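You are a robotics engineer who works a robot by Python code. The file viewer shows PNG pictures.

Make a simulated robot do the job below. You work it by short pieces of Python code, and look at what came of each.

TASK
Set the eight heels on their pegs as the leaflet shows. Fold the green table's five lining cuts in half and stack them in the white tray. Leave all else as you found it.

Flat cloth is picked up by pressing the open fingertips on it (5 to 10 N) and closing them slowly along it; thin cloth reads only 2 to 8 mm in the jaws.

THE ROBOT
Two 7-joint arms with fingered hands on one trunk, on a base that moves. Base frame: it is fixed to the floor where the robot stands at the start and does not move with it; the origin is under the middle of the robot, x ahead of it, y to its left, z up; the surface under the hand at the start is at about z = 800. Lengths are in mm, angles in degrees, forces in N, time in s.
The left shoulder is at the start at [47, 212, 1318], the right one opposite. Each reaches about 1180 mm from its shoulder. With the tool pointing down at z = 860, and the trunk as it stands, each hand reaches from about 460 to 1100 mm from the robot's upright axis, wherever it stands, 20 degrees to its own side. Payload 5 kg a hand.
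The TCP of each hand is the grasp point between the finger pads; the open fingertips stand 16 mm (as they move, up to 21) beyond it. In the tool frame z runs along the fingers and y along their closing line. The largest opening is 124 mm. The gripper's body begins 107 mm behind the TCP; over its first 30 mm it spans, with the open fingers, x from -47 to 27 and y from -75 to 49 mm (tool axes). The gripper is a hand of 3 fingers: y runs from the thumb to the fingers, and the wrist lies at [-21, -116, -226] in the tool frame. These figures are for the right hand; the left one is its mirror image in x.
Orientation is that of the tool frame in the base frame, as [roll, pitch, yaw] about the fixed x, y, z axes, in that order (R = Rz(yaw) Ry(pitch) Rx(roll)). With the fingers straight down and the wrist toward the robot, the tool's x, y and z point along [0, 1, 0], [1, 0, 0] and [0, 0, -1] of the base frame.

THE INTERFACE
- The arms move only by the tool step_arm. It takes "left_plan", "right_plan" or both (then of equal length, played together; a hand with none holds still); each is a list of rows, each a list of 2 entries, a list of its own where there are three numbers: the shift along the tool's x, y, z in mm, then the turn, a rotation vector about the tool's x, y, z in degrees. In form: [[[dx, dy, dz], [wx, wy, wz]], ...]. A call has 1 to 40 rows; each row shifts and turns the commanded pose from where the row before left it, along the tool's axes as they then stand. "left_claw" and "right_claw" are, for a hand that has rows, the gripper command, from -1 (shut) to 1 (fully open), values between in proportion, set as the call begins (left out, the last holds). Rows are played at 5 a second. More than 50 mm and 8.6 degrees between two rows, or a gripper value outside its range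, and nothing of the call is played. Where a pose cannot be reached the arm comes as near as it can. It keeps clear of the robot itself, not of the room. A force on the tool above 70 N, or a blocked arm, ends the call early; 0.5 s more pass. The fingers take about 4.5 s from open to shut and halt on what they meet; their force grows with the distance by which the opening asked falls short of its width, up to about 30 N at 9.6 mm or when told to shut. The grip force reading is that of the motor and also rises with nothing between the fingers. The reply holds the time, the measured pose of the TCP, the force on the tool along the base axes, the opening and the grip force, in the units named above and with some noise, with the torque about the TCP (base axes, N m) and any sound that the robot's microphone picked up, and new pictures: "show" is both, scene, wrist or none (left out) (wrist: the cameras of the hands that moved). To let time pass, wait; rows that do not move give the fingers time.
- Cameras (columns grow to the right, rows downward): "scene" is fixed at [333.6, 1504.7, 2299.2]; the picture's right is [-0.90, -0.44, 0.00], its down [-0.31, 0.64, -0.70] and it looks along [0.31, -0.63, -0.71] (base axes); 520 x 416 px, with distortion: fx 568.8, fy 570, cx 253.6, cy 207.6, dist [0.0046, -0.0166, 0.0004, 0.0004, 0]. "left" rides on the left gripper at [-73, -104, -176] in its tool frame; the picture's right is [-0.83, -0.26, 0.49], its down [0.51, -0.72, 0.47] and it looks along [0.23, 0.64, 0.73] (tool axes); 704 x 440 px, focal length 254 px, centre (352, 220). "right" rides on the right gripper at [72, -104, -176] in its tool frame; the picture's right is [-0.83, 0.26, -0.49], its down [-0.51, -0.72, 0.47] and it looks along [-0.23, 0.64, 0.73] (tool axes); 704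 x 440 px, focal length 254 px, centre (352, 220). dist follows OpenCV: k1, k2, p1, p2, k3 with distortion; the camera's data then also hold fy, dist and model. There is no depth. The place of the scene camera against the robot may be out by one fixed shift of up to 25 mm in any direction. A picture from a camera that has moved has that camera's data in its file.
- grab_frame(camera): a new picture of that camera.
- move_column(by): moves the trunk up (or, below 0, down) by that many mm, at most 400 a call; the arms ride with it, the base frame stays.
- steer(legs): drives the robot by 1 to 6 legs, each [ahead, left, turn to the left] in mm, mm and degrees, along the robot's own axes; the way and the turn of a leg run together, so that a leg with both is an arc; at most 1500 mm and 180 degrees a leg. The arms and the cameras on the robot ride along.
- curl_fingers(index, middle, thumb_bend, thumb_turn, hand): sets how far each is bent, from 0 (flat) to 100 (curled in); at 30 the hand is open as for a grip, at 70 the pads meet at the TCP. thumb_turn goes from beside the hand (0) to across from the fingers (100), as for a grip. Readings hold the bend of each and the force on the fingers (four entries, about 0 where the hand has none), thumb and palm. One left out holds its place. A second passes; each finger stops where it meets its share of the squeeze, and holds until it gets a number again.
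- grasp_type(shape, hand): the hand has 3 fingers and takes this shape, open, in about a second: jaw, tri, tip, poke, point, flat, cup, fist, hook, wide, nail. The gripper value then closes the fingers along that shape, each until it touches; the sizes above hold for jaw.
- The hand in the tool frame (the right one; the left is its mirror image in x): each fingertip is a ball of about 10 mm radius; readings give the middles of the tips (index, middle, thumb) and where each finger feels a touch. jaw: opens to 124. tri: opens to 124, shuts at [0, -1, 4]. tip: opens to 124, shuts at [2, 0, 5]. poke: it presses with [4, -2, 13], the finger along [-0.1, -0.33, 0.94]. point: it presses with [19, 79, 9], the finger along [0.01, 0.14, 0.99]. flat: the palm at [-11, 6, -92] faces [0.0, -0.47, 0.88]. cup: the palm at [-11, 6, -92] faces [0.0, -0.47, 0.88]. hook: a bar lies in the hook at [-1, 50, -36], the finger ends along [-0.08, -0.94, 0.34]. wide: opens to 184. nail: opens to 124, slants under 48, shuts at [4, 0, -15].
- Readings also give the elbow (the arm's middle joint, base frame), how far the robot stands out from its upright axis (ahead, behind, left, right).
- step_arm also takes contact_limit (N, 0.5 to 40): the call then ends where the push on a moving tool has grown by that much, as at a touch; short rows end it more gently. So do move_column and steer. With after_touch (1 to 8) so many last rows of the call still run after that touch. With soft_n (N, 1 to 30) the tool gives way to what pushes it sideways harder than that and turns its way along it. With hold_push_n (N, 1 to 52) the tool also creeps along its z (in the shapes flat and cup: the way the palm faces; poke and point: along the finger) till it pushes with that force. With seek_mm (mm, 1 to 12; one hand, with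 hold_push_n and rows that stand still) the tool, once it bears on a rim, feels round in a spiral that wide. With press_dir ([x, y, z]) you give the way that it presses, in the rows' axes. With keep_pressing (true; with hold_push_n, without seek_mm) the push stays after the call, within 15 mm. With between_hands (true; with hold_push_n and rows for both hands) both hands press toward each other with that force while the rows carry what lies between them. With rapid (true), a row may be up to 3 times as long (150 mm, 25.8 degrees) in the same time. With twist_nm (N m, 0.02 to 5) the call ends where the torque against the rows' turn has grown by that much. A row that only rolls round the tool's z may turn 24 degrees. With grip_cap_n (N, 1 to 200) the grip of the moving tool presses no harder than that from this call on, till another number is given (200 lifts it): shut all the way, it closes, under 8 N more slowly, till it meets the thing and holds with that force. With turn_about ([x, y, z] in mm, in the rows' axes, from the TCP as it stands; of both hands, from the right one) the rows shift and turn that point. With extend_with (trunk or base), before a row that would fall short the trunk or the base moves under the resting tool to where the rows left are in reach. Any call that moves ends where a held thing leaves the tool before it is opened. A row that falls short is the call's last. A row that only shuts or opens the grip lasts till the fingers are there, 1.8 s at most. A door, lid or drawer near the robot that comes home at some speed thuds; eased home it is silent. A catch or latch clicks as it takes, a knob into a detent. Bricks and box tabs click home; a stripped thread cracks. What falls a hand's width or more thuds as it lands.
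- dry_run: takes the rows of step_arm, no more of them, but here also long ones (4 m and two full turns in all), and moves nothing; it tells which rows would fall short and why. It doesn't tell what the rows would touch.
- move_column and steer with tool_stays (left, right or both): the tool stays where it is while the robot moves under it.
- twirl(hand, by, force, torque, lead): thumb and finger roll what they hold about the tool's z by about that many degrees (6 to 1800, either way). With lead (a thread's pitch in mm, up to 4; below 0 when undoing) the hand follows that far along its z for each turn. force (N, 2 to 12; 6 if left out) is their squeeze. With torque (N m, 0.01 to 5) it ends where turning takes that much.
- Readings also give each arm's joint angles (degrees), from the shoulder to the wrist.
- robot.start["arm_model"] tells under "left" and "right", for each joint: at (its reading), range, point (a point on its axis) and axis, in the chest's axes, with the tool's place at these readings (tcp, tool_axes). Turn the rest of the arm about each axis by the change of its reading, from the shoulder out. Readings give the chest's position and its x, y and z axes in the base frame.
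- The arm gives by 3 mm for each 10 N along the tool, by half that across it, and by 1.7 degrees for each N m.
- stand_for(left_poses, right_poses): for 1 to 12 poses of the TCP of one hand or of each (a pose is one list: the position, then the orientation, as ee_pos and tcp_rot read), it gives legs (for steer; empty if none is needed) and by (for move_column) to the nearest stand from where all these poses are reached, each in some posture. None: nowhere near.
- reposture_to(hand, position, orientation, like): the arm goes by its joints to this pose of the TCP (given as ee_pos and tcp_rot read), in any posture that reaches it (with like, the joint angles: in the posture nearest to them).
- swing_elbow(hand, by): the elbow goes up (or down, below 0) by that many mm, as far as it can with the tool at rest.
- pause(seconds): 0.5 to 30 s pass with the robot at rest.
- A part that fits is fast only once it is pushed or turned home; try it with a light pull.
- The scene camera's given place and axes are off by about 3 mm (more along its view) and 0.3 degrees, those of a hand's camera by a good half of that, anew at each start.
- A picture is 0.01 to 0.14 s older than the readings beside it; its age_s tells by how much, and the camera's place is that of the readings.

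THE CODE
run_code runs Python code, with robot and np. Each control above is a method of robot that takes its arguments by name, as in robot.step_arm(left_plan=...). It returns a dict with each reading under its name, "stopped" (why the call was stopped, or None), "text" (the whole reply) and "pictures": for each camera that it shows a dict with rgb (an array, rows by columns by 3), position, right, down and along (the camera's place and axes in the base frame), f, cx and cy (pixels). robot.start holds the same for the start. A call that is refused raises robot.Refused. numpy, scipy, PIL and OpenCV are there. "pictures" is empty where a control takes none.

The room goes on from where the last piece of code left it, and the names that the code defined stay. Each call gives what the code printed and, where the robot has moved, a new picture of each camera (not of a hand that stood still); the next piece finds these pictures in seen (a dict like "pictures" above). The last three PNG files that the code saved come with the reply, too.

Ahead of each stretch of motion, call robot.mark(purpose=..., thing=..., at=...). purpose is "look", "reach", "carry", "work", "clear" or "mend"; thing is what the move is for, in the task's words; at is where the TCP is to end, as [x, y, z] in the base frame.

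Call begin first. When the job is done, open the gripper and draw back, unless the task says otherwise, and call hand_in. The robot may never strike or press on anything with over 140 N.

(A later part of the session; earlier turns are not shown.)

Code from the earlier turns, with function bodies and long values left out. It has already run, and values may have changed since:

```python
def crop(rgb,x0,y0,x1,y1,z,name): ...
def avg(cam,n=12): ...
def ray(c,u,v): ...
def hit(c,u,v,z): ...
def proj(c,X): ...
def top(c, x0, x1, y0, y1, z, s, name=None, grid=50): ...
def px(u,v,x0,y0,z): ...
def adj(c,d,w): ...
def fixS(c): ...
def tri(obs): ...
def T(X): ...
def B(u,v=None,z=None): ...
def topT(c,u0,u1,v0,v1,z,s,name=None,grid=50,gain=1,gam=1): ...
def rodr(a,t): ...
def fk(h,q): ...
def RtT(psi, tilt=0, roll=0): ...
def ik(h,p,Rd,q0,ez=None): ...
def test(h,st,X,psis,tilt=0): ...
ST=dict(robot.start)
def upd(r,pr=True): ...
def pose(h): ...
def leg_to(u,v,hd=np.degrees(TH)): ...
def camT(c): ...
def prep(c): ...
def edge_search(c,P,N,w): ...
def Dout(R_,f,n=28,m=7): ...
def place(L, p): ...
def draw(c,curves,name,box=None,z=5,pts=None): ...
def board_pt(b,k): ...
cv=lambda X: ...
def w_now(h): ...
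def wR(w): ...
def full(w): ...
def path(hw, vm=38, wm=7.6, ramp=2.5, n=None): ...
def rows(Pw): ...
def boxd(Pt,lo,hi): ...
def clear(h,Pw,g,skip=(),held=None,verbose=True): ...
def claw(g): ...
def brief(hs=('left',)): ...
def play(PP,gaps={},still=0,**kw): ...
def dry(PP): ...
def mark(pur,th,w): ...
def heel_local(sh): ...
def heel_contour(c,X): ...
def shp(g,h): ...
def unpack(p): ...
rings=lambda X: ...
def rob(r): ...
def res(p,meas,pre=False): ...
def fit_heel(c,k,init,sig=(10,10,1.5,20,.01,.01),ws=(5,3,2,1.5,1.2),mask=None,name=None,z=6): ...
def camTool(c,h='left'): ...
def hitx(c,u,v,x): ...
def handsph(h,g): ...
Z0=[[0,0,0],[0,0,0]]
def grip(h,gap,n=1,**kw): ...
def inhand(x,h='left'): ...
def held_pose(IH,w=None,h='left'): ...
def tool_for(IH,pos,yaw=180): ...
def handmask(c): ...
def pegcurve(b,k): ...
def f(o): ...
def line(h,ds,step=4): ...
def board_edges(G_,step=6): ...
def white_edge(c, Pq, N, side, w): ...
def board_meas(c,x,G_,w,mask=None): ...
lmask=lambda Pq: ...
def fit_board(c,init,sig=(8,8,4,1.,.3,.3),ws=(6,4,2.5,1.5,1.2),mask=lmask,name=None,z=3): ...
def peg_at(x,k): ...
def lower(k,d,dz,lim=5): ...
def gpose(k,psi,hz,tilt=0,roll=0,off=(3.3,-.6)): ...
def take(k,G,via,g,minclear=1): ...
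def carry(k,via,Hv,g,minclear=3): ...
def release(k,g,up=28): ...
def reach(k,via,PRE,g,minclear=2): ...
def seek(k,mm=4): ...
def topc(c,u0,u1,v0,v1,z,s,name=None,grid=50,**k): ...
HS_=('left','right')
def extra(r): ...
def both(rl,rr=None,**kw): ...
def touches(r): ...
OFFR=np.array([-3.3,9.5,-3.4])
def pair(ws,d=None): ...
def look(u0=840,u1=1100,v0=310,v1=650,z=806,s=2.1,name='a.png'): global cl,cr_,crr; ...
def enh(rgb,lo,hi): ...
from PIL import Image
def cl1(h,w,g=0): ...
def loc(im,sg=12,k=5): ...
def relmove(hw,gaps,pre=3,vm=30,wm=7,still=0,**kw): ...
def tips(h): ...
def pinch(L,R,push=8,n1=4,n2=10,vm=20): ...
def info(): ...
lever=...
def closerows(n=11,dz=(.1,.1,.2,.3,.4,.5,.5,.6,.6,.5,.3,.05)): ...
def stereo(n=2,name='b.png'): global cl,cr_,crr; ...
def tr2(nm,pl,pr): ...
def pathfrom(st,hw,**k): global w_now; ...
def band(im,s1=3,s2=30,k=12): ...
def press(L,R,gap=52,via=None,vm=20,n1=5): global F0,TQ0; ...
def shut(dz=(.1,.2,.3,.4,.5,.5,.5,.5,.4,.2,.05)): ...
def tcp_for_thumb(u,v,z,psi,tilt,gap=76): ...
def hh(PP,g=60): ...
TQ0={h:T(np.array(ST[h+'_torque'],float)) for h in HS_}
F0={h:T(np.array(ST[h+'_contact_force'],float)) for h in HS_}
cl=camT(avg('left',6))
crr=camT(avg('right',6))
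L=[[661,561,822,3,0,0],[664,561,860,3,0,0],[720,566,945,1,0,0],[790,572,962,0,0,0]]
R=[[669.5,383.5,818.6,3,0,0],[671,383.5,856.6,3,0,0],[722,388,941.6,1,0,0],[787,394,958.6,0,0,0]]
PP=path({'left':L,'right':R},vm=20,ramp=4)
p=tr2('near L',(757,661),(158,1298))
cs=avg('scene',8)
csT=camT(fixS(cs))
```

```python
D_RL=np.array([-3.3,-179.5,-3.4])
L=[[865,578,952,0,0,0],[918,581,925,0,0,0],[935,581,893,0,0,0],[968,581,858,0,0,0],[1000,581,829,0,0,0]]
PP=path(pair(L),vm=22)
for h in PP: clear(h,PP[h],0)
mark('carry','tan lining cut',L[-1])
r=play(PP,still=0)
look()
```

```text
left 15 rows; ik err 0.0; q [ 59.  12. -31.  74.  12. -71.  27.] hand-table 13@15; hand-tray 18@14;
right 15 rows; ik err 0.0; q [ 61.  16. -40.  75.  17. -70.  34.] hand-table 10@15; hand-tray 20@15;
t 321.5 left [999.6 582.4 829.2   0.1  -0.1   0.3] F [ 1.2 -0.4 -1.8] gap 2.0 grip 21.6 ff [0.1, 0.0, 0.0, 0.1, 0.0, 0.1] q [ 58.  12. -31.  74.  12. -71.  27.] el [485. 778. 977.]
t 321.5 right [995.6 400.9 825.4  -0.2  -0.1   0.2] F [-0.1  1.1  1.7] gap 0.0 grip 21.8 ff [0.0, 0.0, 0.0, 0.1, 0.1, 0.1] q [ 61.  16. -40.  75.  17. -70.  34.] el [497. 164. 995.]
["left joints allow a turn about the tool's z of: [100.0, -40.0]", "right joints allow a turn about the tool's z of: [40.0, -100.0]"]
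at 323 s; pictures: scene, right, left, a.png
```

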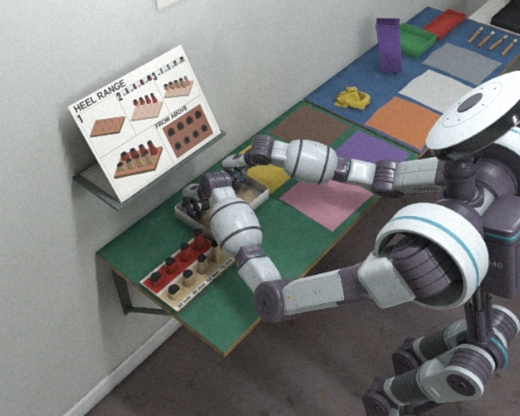

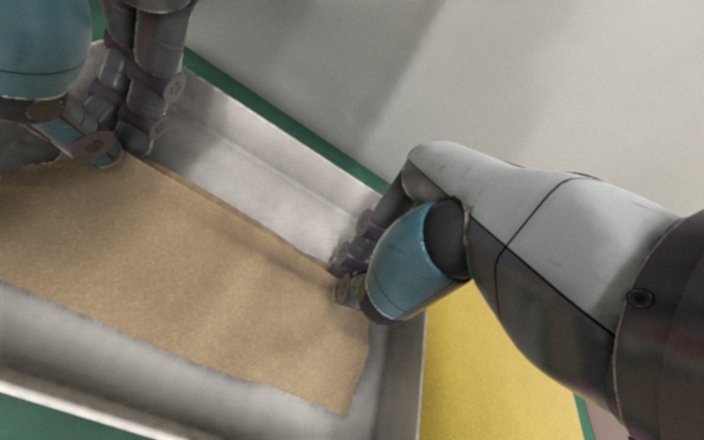

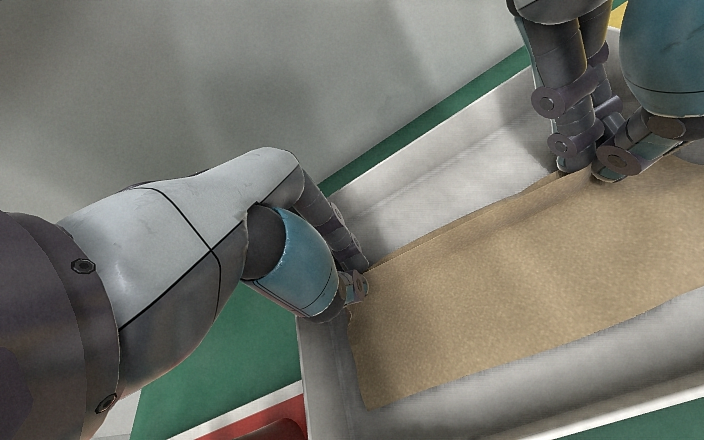

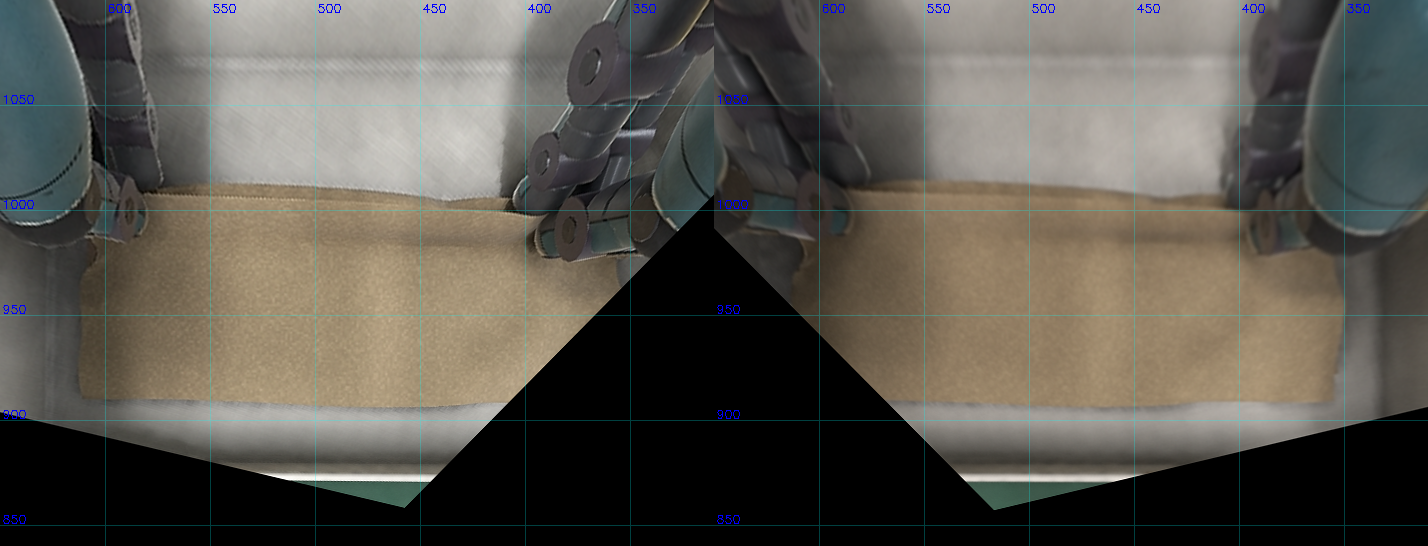

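```python
wl,wr=w_now('left'),w_now('right');n=6
A=np.array([wl+[10*i/n,0,0,0,0,0] for i in range(n+1)]);Bq=np.array([wr+[12*i/n,0,0,0,0,0] for i in range(n+1)])
P2=pathfrom({'left':A[-1],'right':Bq[-1]},pair([[1006,582,850,0,2,0],[985,582,875,0,4,0]]),vm=22)
PP={'left':np.vstack([A,P2['left'][1:]]),'right':np.vstack([Bq,P2['right'][1:]])}
for h in PP: clear(h,PP[h],40)
mark('clear','tan lining cut',[985,582,875])
r=play(PP,gaps={'left':40,'right':40},still=1)
cl=camT(avg('left',6));crr=camT(avg('right',6));cr_=adj(crr,-OFFR,np.zeros(3))
A=topc(cl,870,1070,320,640,806,4);Bq=topc(cr_,870,1070,320,640,806,4)
Image.fromarray(np.vstack([enh(A,50,210),enh(Bq,50,210)])).save('a.png')
```

```text
left 12 rows; ik err 0.0; q [ 57.  14. -30.  83.  11. -74.  28.] hand-tray -0@6; hand-table 13@0;
right 12 rows; ik err 0.0; q [ 60.  18. -39.  83.  15. -72.  36.] hand-tray -0@6; hand-table 9@0;
t 326.3 left [985.5 582.4 873.9   0.2   4.    0.1] F [ 1.2  1.4 -1.5] gap 38.6 grip 0.0 ff [0.1, 0.0, 0.0, 0.1, 0.0, 0.0] q [ 57.  14. -31.  83.  11. -74.  29.] el [474. 796. 971.]
t 326.3 right [982.9 402.4 870.2   0.1   3.9   0. ] F [-0.  -0.7 -0.2] gap 39.1 grip 0.1 ff [0.0, 0.0, 0.0, 0.0, 0.1, 0.0] q [ 60.  18. -40.  83.  15. -72.  36.] el [488. 145. 994.]
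["left joints allow a turn about the tool's z of: [120.0, -40.0]", "right joints allow a turn about the tool's z of: [40.0, -130.0]"]
at 326 s; pictures: scene, right, left, a.png
```

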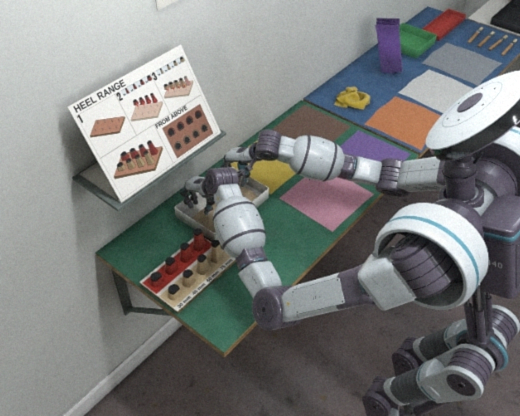

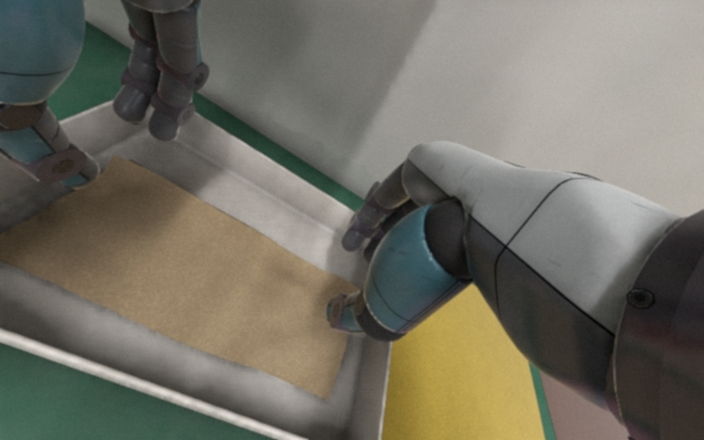

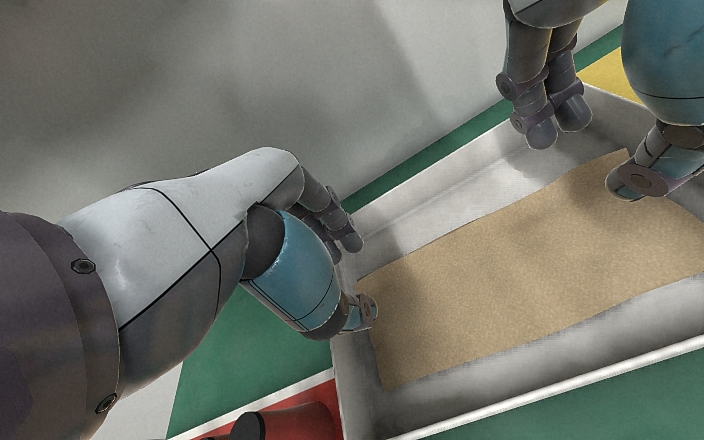

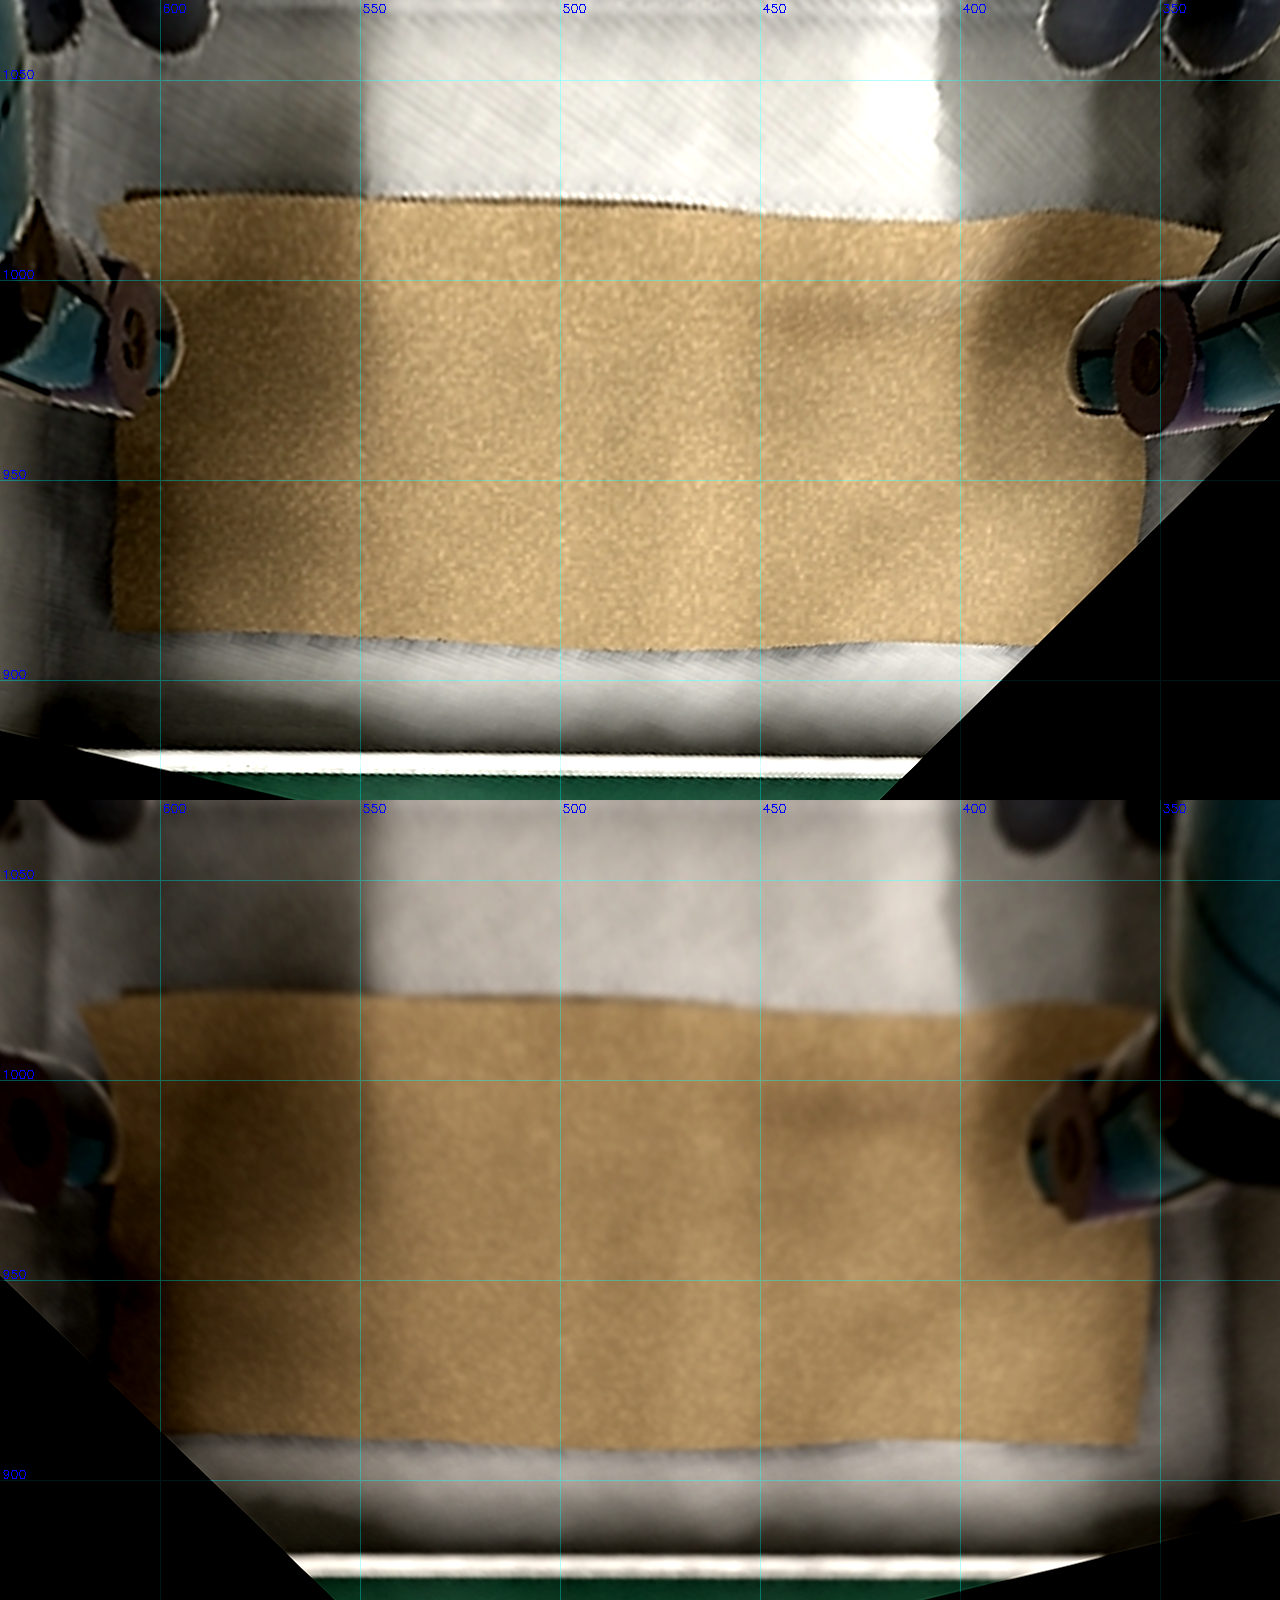

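```python
PP=path({'left':[[975,585,905,0,4,0]],'right':[[971.7,393,901.6,0,4,0]]},vm=20)
for h in PP: clear(h,PP[h],44)
mark('clear','tan lining cut',[975,585,905])
r=play(PP,gaps={'left':44,'right':44})
leg=leg_to(114.5,185);print(leg)
mark('reach','yellow lining cut',[975,285,905])
r=upd(robot.steer(legs=[leg]));brief(HS_);print(r['stopped'],T(np.r_[ST['robot x, y, heading'][:2],0]),ST['robot x, y, heading'])
look(830,1170,10,350,802,2.1)
```

```text
left 5 rows; ik err 0.0; q [ 57.  15. -30.  87.  12. -77.  29.] hand-tray 24@0;
right 5 rows; ik err 0.0; q [ 61.  20. -39.  87.  17. -76.  36.] 
t 327.7 left [975.2 584.9 905.7  -0.3   4.    0.1] F [ 1.5  1.2 -1.8] gap 42.3 grip 0.0 ff [0.0, 0.1, 0.0, 0.0, 0.1, 0.0] q [ 57.  15. -30.  87.  12. -77.  28.] el [475. 803. 974.]
t 327.7 right [970.7 393.2 902.2   0.1   3.9   0.1] F [-0.  -0.7 -0.4] gap 42.3 grip 0.2 ff [0.0, 0.1, 0.0, 0.0, 0.1, 0.0] q [ 60.  20. -38.  88.  17. -76.  36.] el [487. 132. 998.]
["left joints allow a turn about the tool's z of: [140.0, -50.0]", "right joints allow a turn about the tool's z of: [50.0, -140.0]"]
[-0.5246702556294714, -300.7348990804247, -0.20000000000000107]
t 331.0 left [974.7 284.1 905.3  -0.8   4.    0.1] F [ 1.5  1.2 -1.7] gap 42.3 grip 0.0 ff [0.0, 0.0, 0.1, 0.0, 0.0, 0.0] q [ 57.  15. -30.  87.  12. -77.  28.] el [476. 505. 974.]
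t 331.0 right [969.5  92.5 902.1  -0.3   3.8   0. ] F [-0.2 -0.3 -0.2] gap 42.3 grip 0.1 ff [0.0, 0.0, 0.1, 0.0, 0.0, 0.0] q [ 61.  20. -38.  87.  17. -76.  36.] el [ 484. -165.  998.]
None [110.35047858 191.87102928   0.        ] [154.6, 158.4, -14.8]
at 331 s; pictures: scene, right, left, a.png
```

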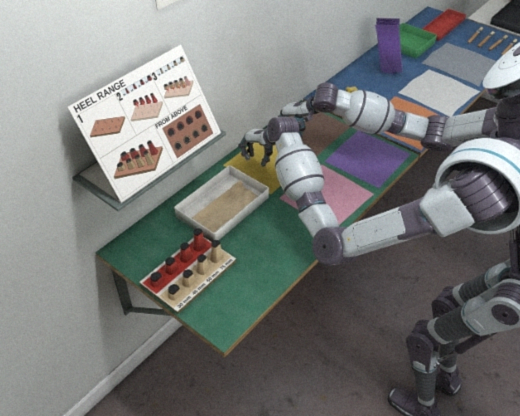

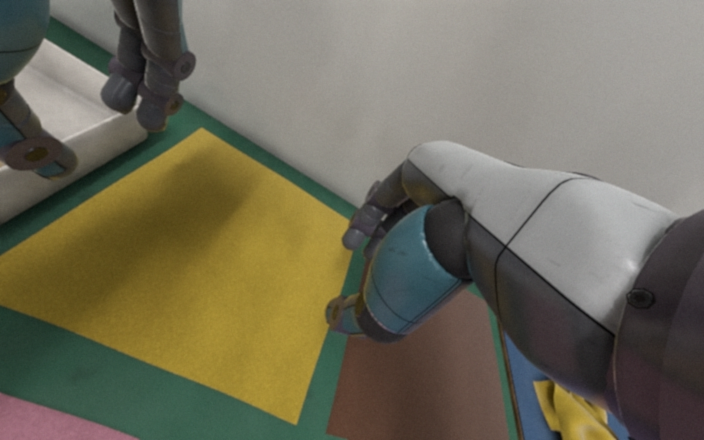

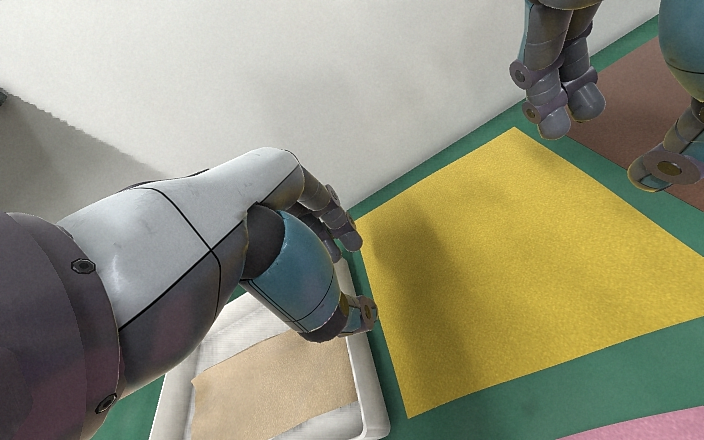

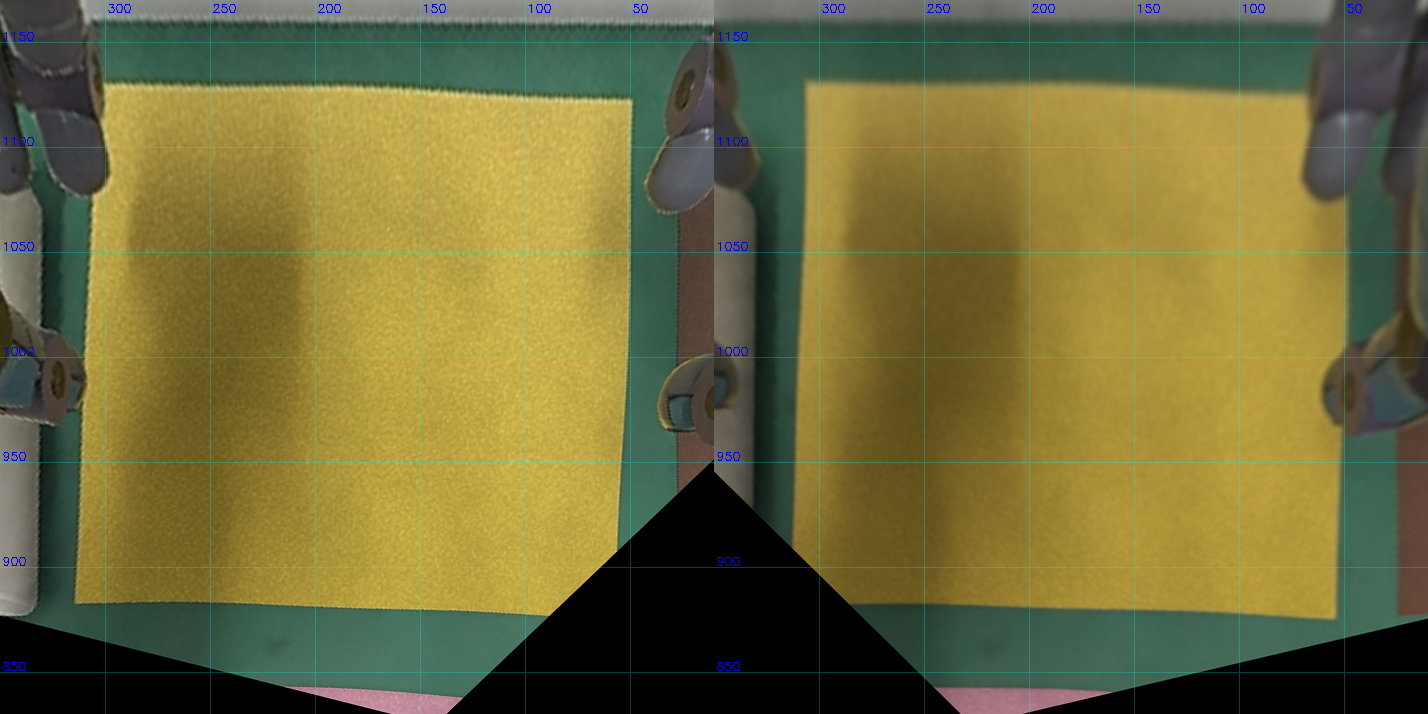

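```python
mark('reach','yellow lining cut',[1008,282,816])
press([1008,282,823,-1.7,-.1,0],[998.7,88.5,819.6,-1.7,-.1,0],gap=44,via=([[1004,282,850,-1.5,.5,0]],[[995,89,846.6,-1.5,.5,0]]),vm=24,n1=5)
info()
```

```text
left 7 rows; ik err 0.0; q [ 59.  12. -31.  72.  14. -69.  25.] hand-table 7@7; hand-tray 23@7;
right 7 rows; ik err 0.0; q [ 61.  16. -40.  74.  17. -69.  34.] hand-table 4@7;
t 333.0 left [1008.1  280.9  823.4   -1.6    0.2    0.1] F [ 1.4  1.2 -1.6] gap 42.3 grip 0.0 ff [0.0, 0.0, 0.0, 0.0, 0.0, 0.0] q [ 59.  12. -31.  72.  13. -69.  25.] el [491. 478. 980.]
t 333.0 right [999.   87.8 819.7  -1.8  -0.    0.1] F [ 0.2 -0.3  0. ] gap 42.3 grip 0.1 ff [0.1, 0.0, 0.0, 0.1, 0.0, 0.0] q [ 61.  16. -39.  74.  16. -69.  34.] el [ 493. -134.  995.]
["left joints allow a turn about the tool's z of: [90.0, -50.0]", "right joints allow a turn about the tool's z of: [50.0, -100.0]"]
t 334.5 left [1007.6  281.2  815.7   -1.6    0.3    0. ] F [2.3 2.1 9.2] gap 44.1 grip 0.1 ff [3.3, 0.0, 0.0, 0.0, 2.4, 0.1] q [ 59.  11. -31.  71.  13. -68.  25.] el [489. 477. 979.]
t 334.5 right [997.9  88.1 812.3  -1.8  -0.2   0.1] F [ 0.6 -1.3 10.2] gap 44.4 grip 0.1 ff [0.1, 0.1, 0.1, 0.0, 0.0, 0.0] q [ 61.  16. -39.  72.  16. -68.  34.] el [ 492. -131.  993.]
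lever [10.8 -2.7 -0.7] [ 10.2 -23.8   6. ]
left tips [[-8.7, 32.1, 5.5], [16.5, 32.0, 5.2], [0.2, -31.6, 2.8]] torque [-0.23  0.14 -0.13]
right tips [[8.3, 32.1, 4.1], [-16.1, 31.9, 4.6], [-0.8, -31.9, 3.2]] torque [0.1  0.27 0.07]
at 335 s; pictures: scene, right, left
```

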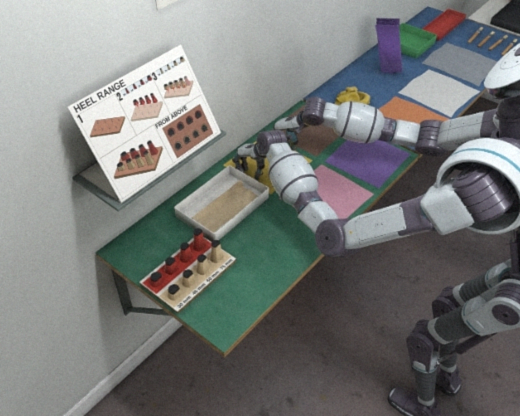

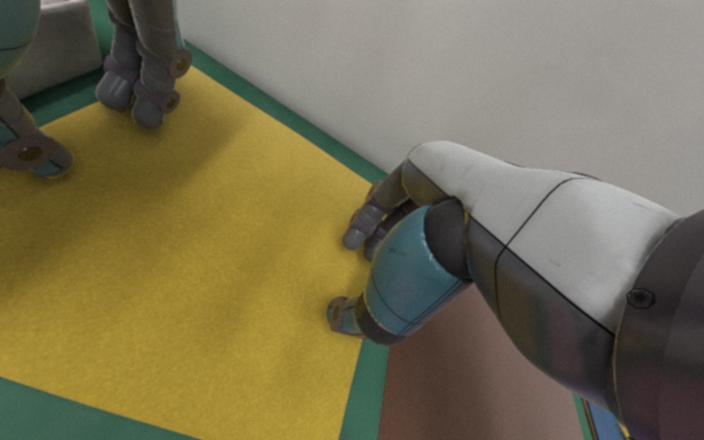

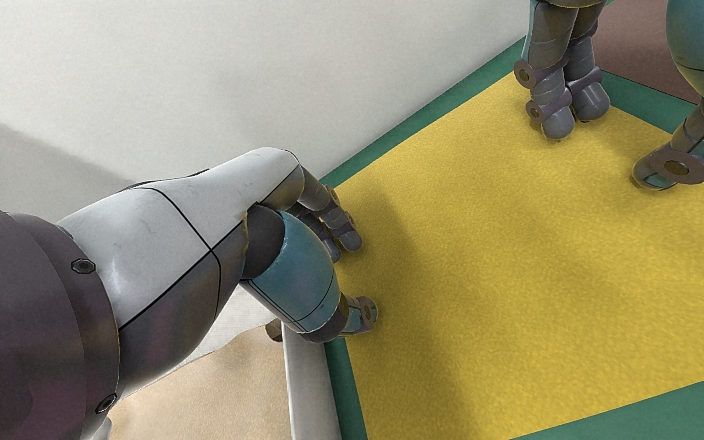

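```python
def gather(fw=22,tl=2.0,tr=1.2,inw=3,n=8,dz=1.5):
    PP={}
    for h,t,s in(('left',tl,-1),('right',tr,1)):
        w=w_now(h);c,sn=np.cos(np.radians(w[3])),np.sin(np.radians(w[3]))
        d=np.array([fw*c-s*inw*sn,fw*sn+s*inw*c,-dz,0,t,0])
        PP[h]=np.array([w+d*i/n for i in range(n+1)])
    a={h:rows(P)+[[[0,0,.02],[0,0,0]]]*2 for h,P in PP.items()}
    both(a['left'],a['right'],left_claw=-1,right_claw=-1,hold_push_n=8,grip_cap_n=22);info();print('lever',lever('left'),lever('right'))
mark('work','yellow lining cut',[1030,279,815])
gather()
look(830,1170,10,350,802,2.1)
crop(enh(cl['rgb'],20,230),480,80,680,220,6,'b.png');crop(enh(crr['rgb'],20,210),40,90,220,210,6,'c.png')
```

```text
STOPPED: stopped in row 10 (left hand): the held thing left the tool; the commanded pose is now the measured one
t 337.2 left [1029.8  276.9  814.8   -1.7    1.1    0.1] F [ 1.3  1.1 -1.3] gap 0.6 grip 22.1 ff [0.1, 0.1, 0.0, 0.0, 0.1, 0.0] q [ 61.  10. -31.  67.  13. -66.  24.] el [502. 466. 988.]
t 337.2 right [1022.5   90.9  810.7   -1.6    0.6    0.1] F [ 0.2 -0.6 -0.3] gap 5.5 grip 21.8 ff [0.1, 0.1, 0.1, 0.1, 0.0, 0.0] q [ 63.  14. -39.  68.  16. -66.  33.] el [ 505. -119. 1002.]
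['stopped in row 10 (left hand): the held thing left the tool; the commanded pose is now the measured one']
left tips [[-5.8, -5.3, 0.4], [14.8, -5.1, 1.7], [1.9, -17.7, 1.9]] torque [-0.22  0.12 -0.13]
right tips [[6.7, -3.3, 1.8], [-15.0, -5.0, 0.9], [-0.1, -15.5, 1.0]] torque [0.1  0.04 0.06]
lever [  0.3 -40.6  24. ] [  -0.3   17.5 -202. ]
at 338 s; pictures: scene, right, left, a.png, b.png, c.png
```

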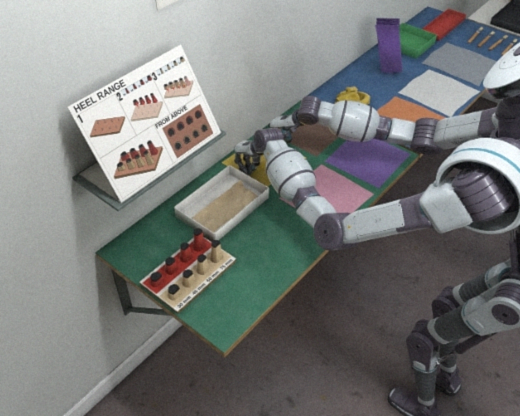

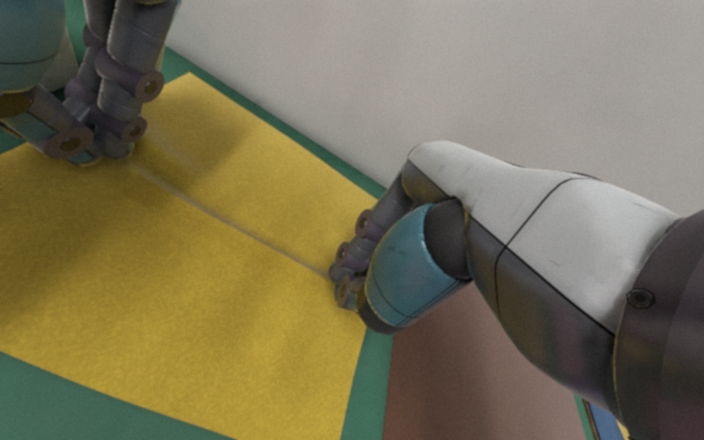

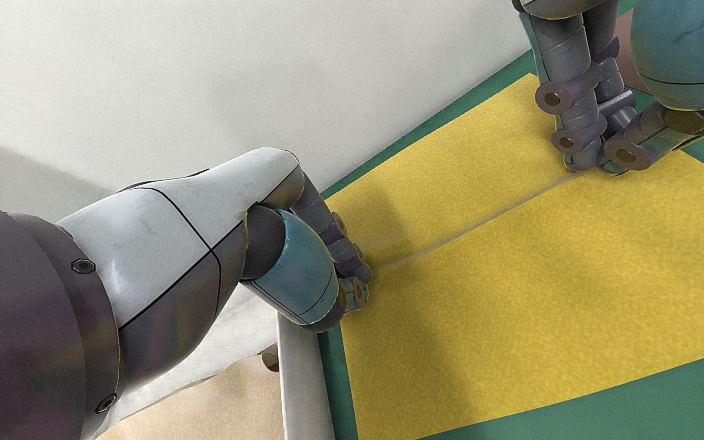

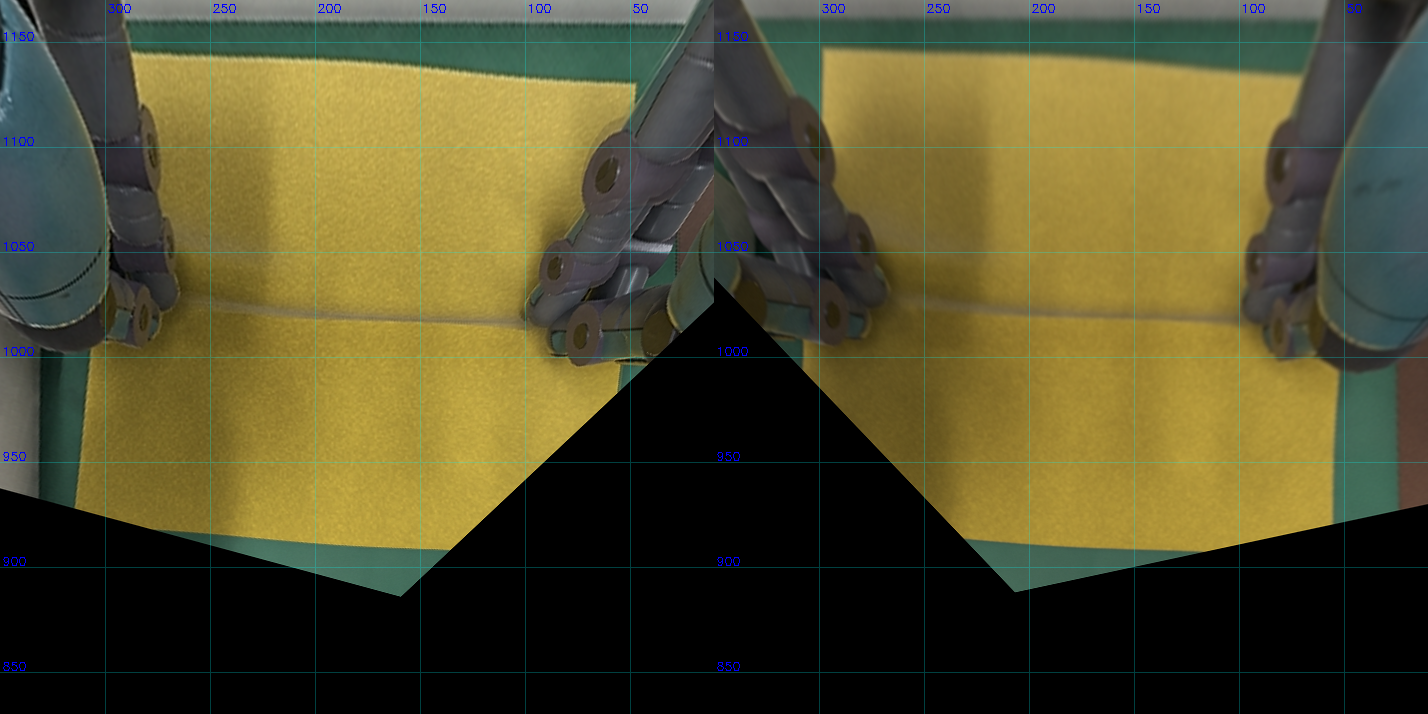

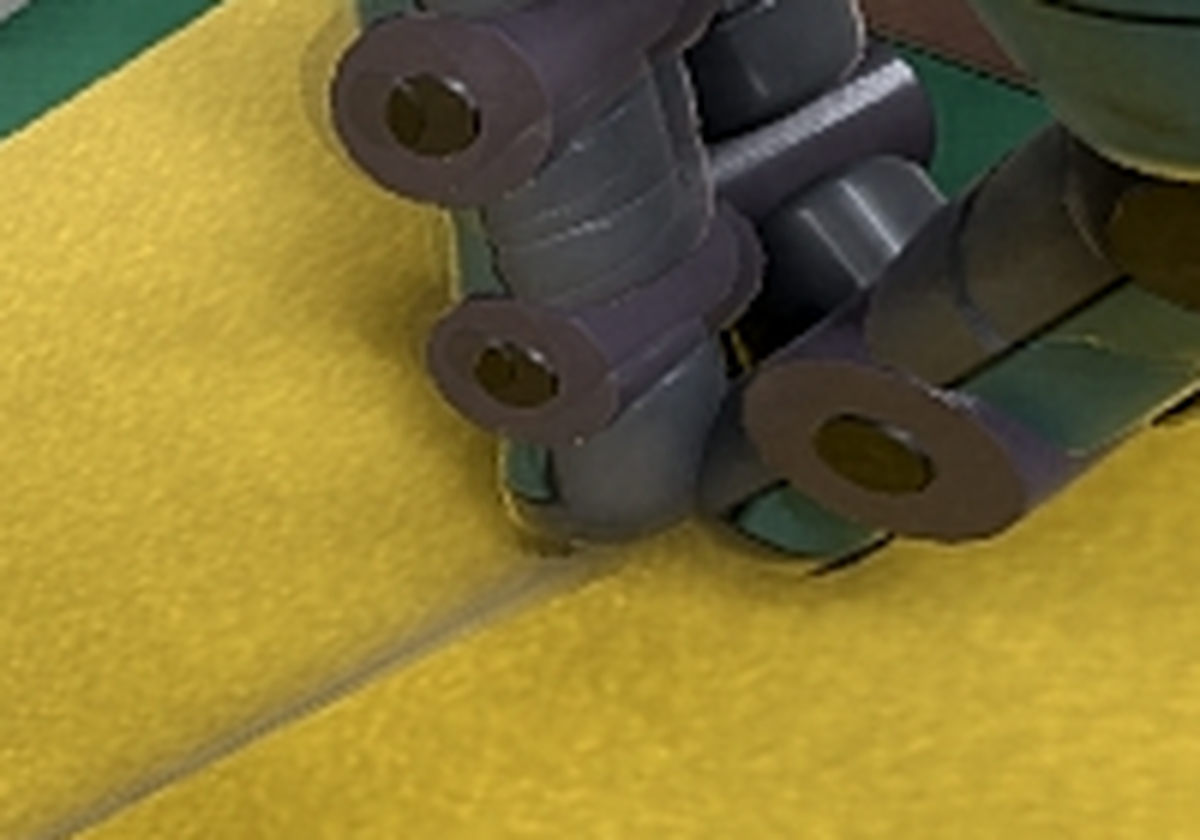

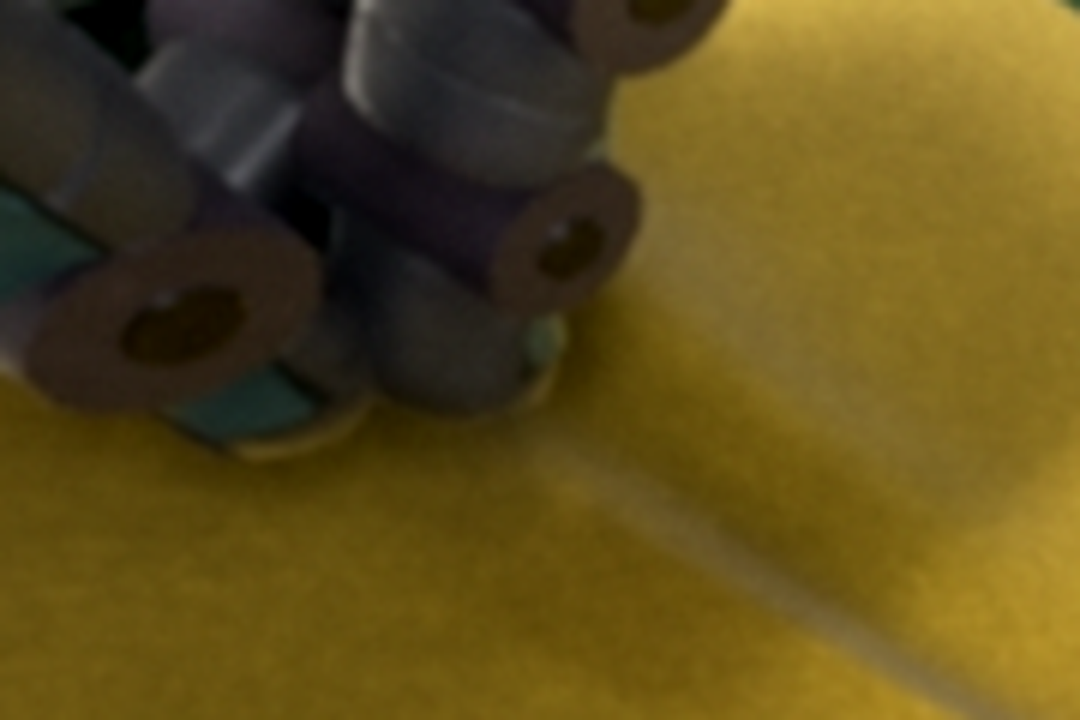

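```python
def press2(hw,gap,vm=20,n1=5,n=None,push=8):
    global TQ0,F0
    PP=path(hw,vm=vm,n=n)
    for h in PP: clear(h,PP[h],gap)
    play(PP,gaps={'left':gap,'right':gap})
    TQ0={h:T(np.array(ST[h+'_torque'],float)) for h in HS_};F0={h:T(np.array(ST[h+'_contact_force'],float)) for h in HS_}
    both([Z0]*n1,hold_push_n=push);print('lever',lever('left'),lever('right'));info()
mark('mend','yellow lining cut',[1031,279,816])
press2({'left':[[1030,277.5,826,-2.5,.3,0],[1031,279,826,-3,-.2,0],[1031,279,823,-3,-.2,0]],'right':[[1020,90,822.6,-2.5,0,0],[1015,87.5,822.6,-3,-.6,0],[1015,87.5,819.6,-3,-.6,0]]},60,vm=4,n=11)
look(830,1170,10,350,802,2.1)
```

```text
left 11 rows; ik err 0.0; q [ 62.  10. -31.  67.  15. -67.  22.] hand-table -2@0; hand-tray 28@9;
right 11 rows; ik err 0.0; q [ 63.  15. -38.  70.  16. -69.  34.] hand-table -6@0;
t 340.9 left [1030.1  279.   823.4   -3.    -0.3    0.2] F [ 1.5  1.1 -1.4] gap 60.9 grip 0.0 ff [0.1, 0.0, 0.1, 0.1, 0.1, 0.1] q [ 62.  10. -31.  66.  15. -67.  22.] el [508. 467. 995.]
t 340.9 right [1013.5   86.5  820.1   -3.1   -0.7    0. ] F [ 0.2 -0.5 -0.1] gap 60.6 grip 0.0 ff [0.0, 0.1, 0.0, 0.1, 0.1, 0.1] q [ 63.  15. -38.  70.  16. -69.  34.] el [ 503. -122. 1002.]
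["left joints allow a turn about the tool's z of: [80.0, -50.0]", "right joints allow a turn about the tool's z of: [50.0, -90.0]"]
t 342.1 left [1030.6  279.1  815.7   -2.8    0.2    0.1] F [1.9 2.4 9.7] gap 60.9 grip 0.1 ff [0.9, 0.1, 0.0, 0.1, 0.6, 0.0] q [ 62.  10. -31.  65.  14. -65.  22.] el [506. 465. 994.]
t 342.1 right [1013.1   86.9  812.1   -3.1   -0.6    0. ] F [ 0.8 -1.2 10.5] gap 60.3 grip 0.0 ff [0.2, 0.2, 0.0, 0.1, 0.0, 0.1] q [ 62.  14. -38.  69.  16. -68.  34.] el [ 502. -119. 1001.]
lever [11.1  8.7 -1.5] [10.6 -4.3 -6. ]
left tips [[-7.8, 40.4, 6.2], [14.8, 39.5, 4.6], [-0.3, -39.9, 2.9]] torque [-0.24  0.03  0.01]
right tips [[9.4, 39.6, 5.3], [-15.4, 39.6, 5.3], [0.1, -41.3, 3.9]] torque [ 0.02  0.08 -0.02]
at 342 s; pictures: scene, right, left, a.png
```

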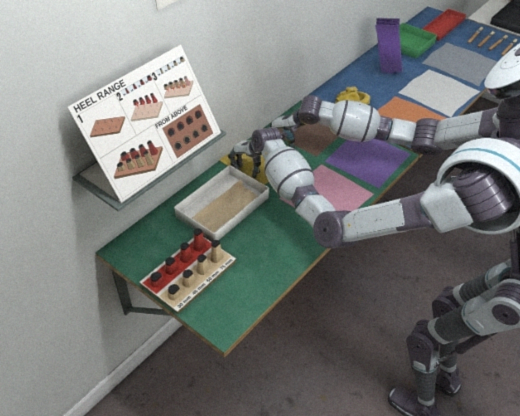

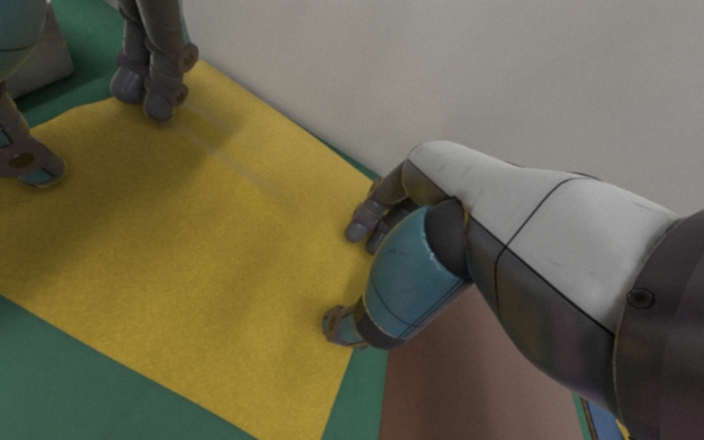

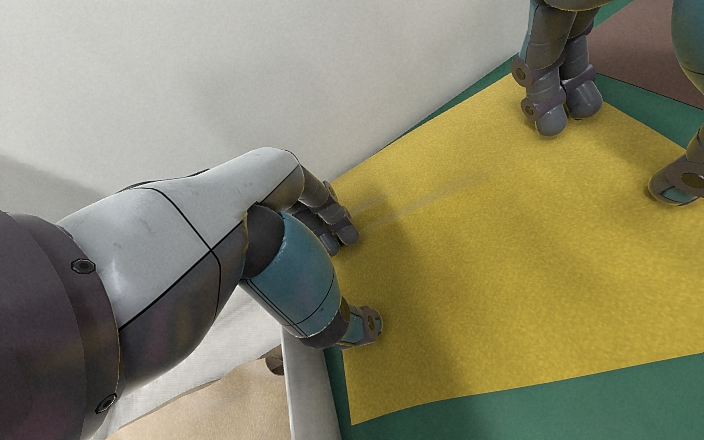

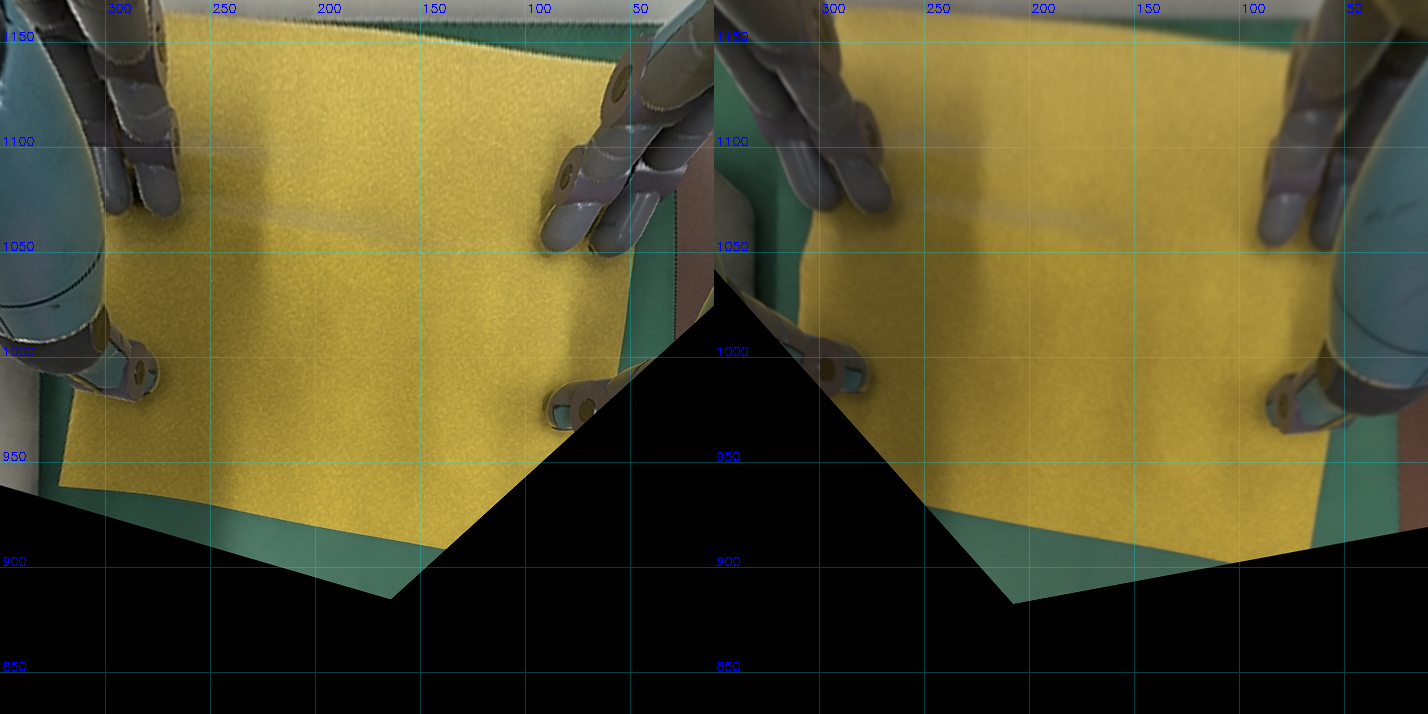

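```python
w=w_now('left')
PP=path({'left':[[1034,279,831,-4,-.2,0],[1054,276,831,-7,-.1,0],[1059,275,826,-8,-.1,0]]},vm=14)
clear('left',PP['left'],60)
mark('mend','yellow lining cut',[1059,275,816])
play(PP)
TQ0['left']=T(np.array(ST['left_torque'],float));F0['left']=T(np.array(ST['left_contact_force'],float))
r=upd(robot.step_arm(left_plan=[Z0]*5,hold_push_n=8));brief(HS_);print('lever',lever('left'),lever('right'));info()
look(830,1170,10,350,802,2.1)
```

```text
left 6 rows; ik err 0.0; q [ 66.   9. -31.  58.  19. -62.  15.] hand-table -0@0; hand-wall 25@6; hand-tray 27@0;
t 344.6 left [1059.1  274.9  819.4   -8.2   -0.6   -0.3] F [ 1.6  1.1 -0.7] gap 59.4 grip 0.0 ff [0.0, 0.0, 0.1, 0.1, 0.0, 0.0] q [ 66.   8. -31.  57.  20. -62.  14.] el [ 531.  452. 1021.]
["left joints allow a turn about the tool's z of: [60.0, -70.0]"]
t 345.9 left [1059.8  273.9  815.9   -8.3   -0.    -0.3] F [1.6 2.  8.8] gap 60.0 grip 0.0 ff [0.0, 0.1, 0.0, 0.1, 0.0, 0.0] q [ 66.   8. -31.  57.  19. -61.  14.] el [ 531.  451. 1019.]
t 345.9 right [1012.9   86.7  812.2   -3.    -0.3    0.1] F [-0.  -0.6  9.2] gap 60.0 grip 0.0 ff [0.8, 0.0, 0.1, 0.1, 0.0, 0.0] q [ 62.  14. -38.  69.  16. -68.  34.] el [ 502. -120. 1000.]
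lever [ 9.5 23.   3.7] [ 9.3  9.1 -1. ]
left tips [[-9.0, 39.6, 4.5], [16.0, 38.3, 5.4], [1.1, -40.9, 3.5]] torque [-0.22 -0.09 -0.23]
right tips [[9.3, 39.8, 4.7], [-14.9, 39.0, 4.1], [0.1, -41.3, 3.9]] torque [ 0.08 -0.05  0.02]
at 346 s; pictures: scene, left, a.png
```

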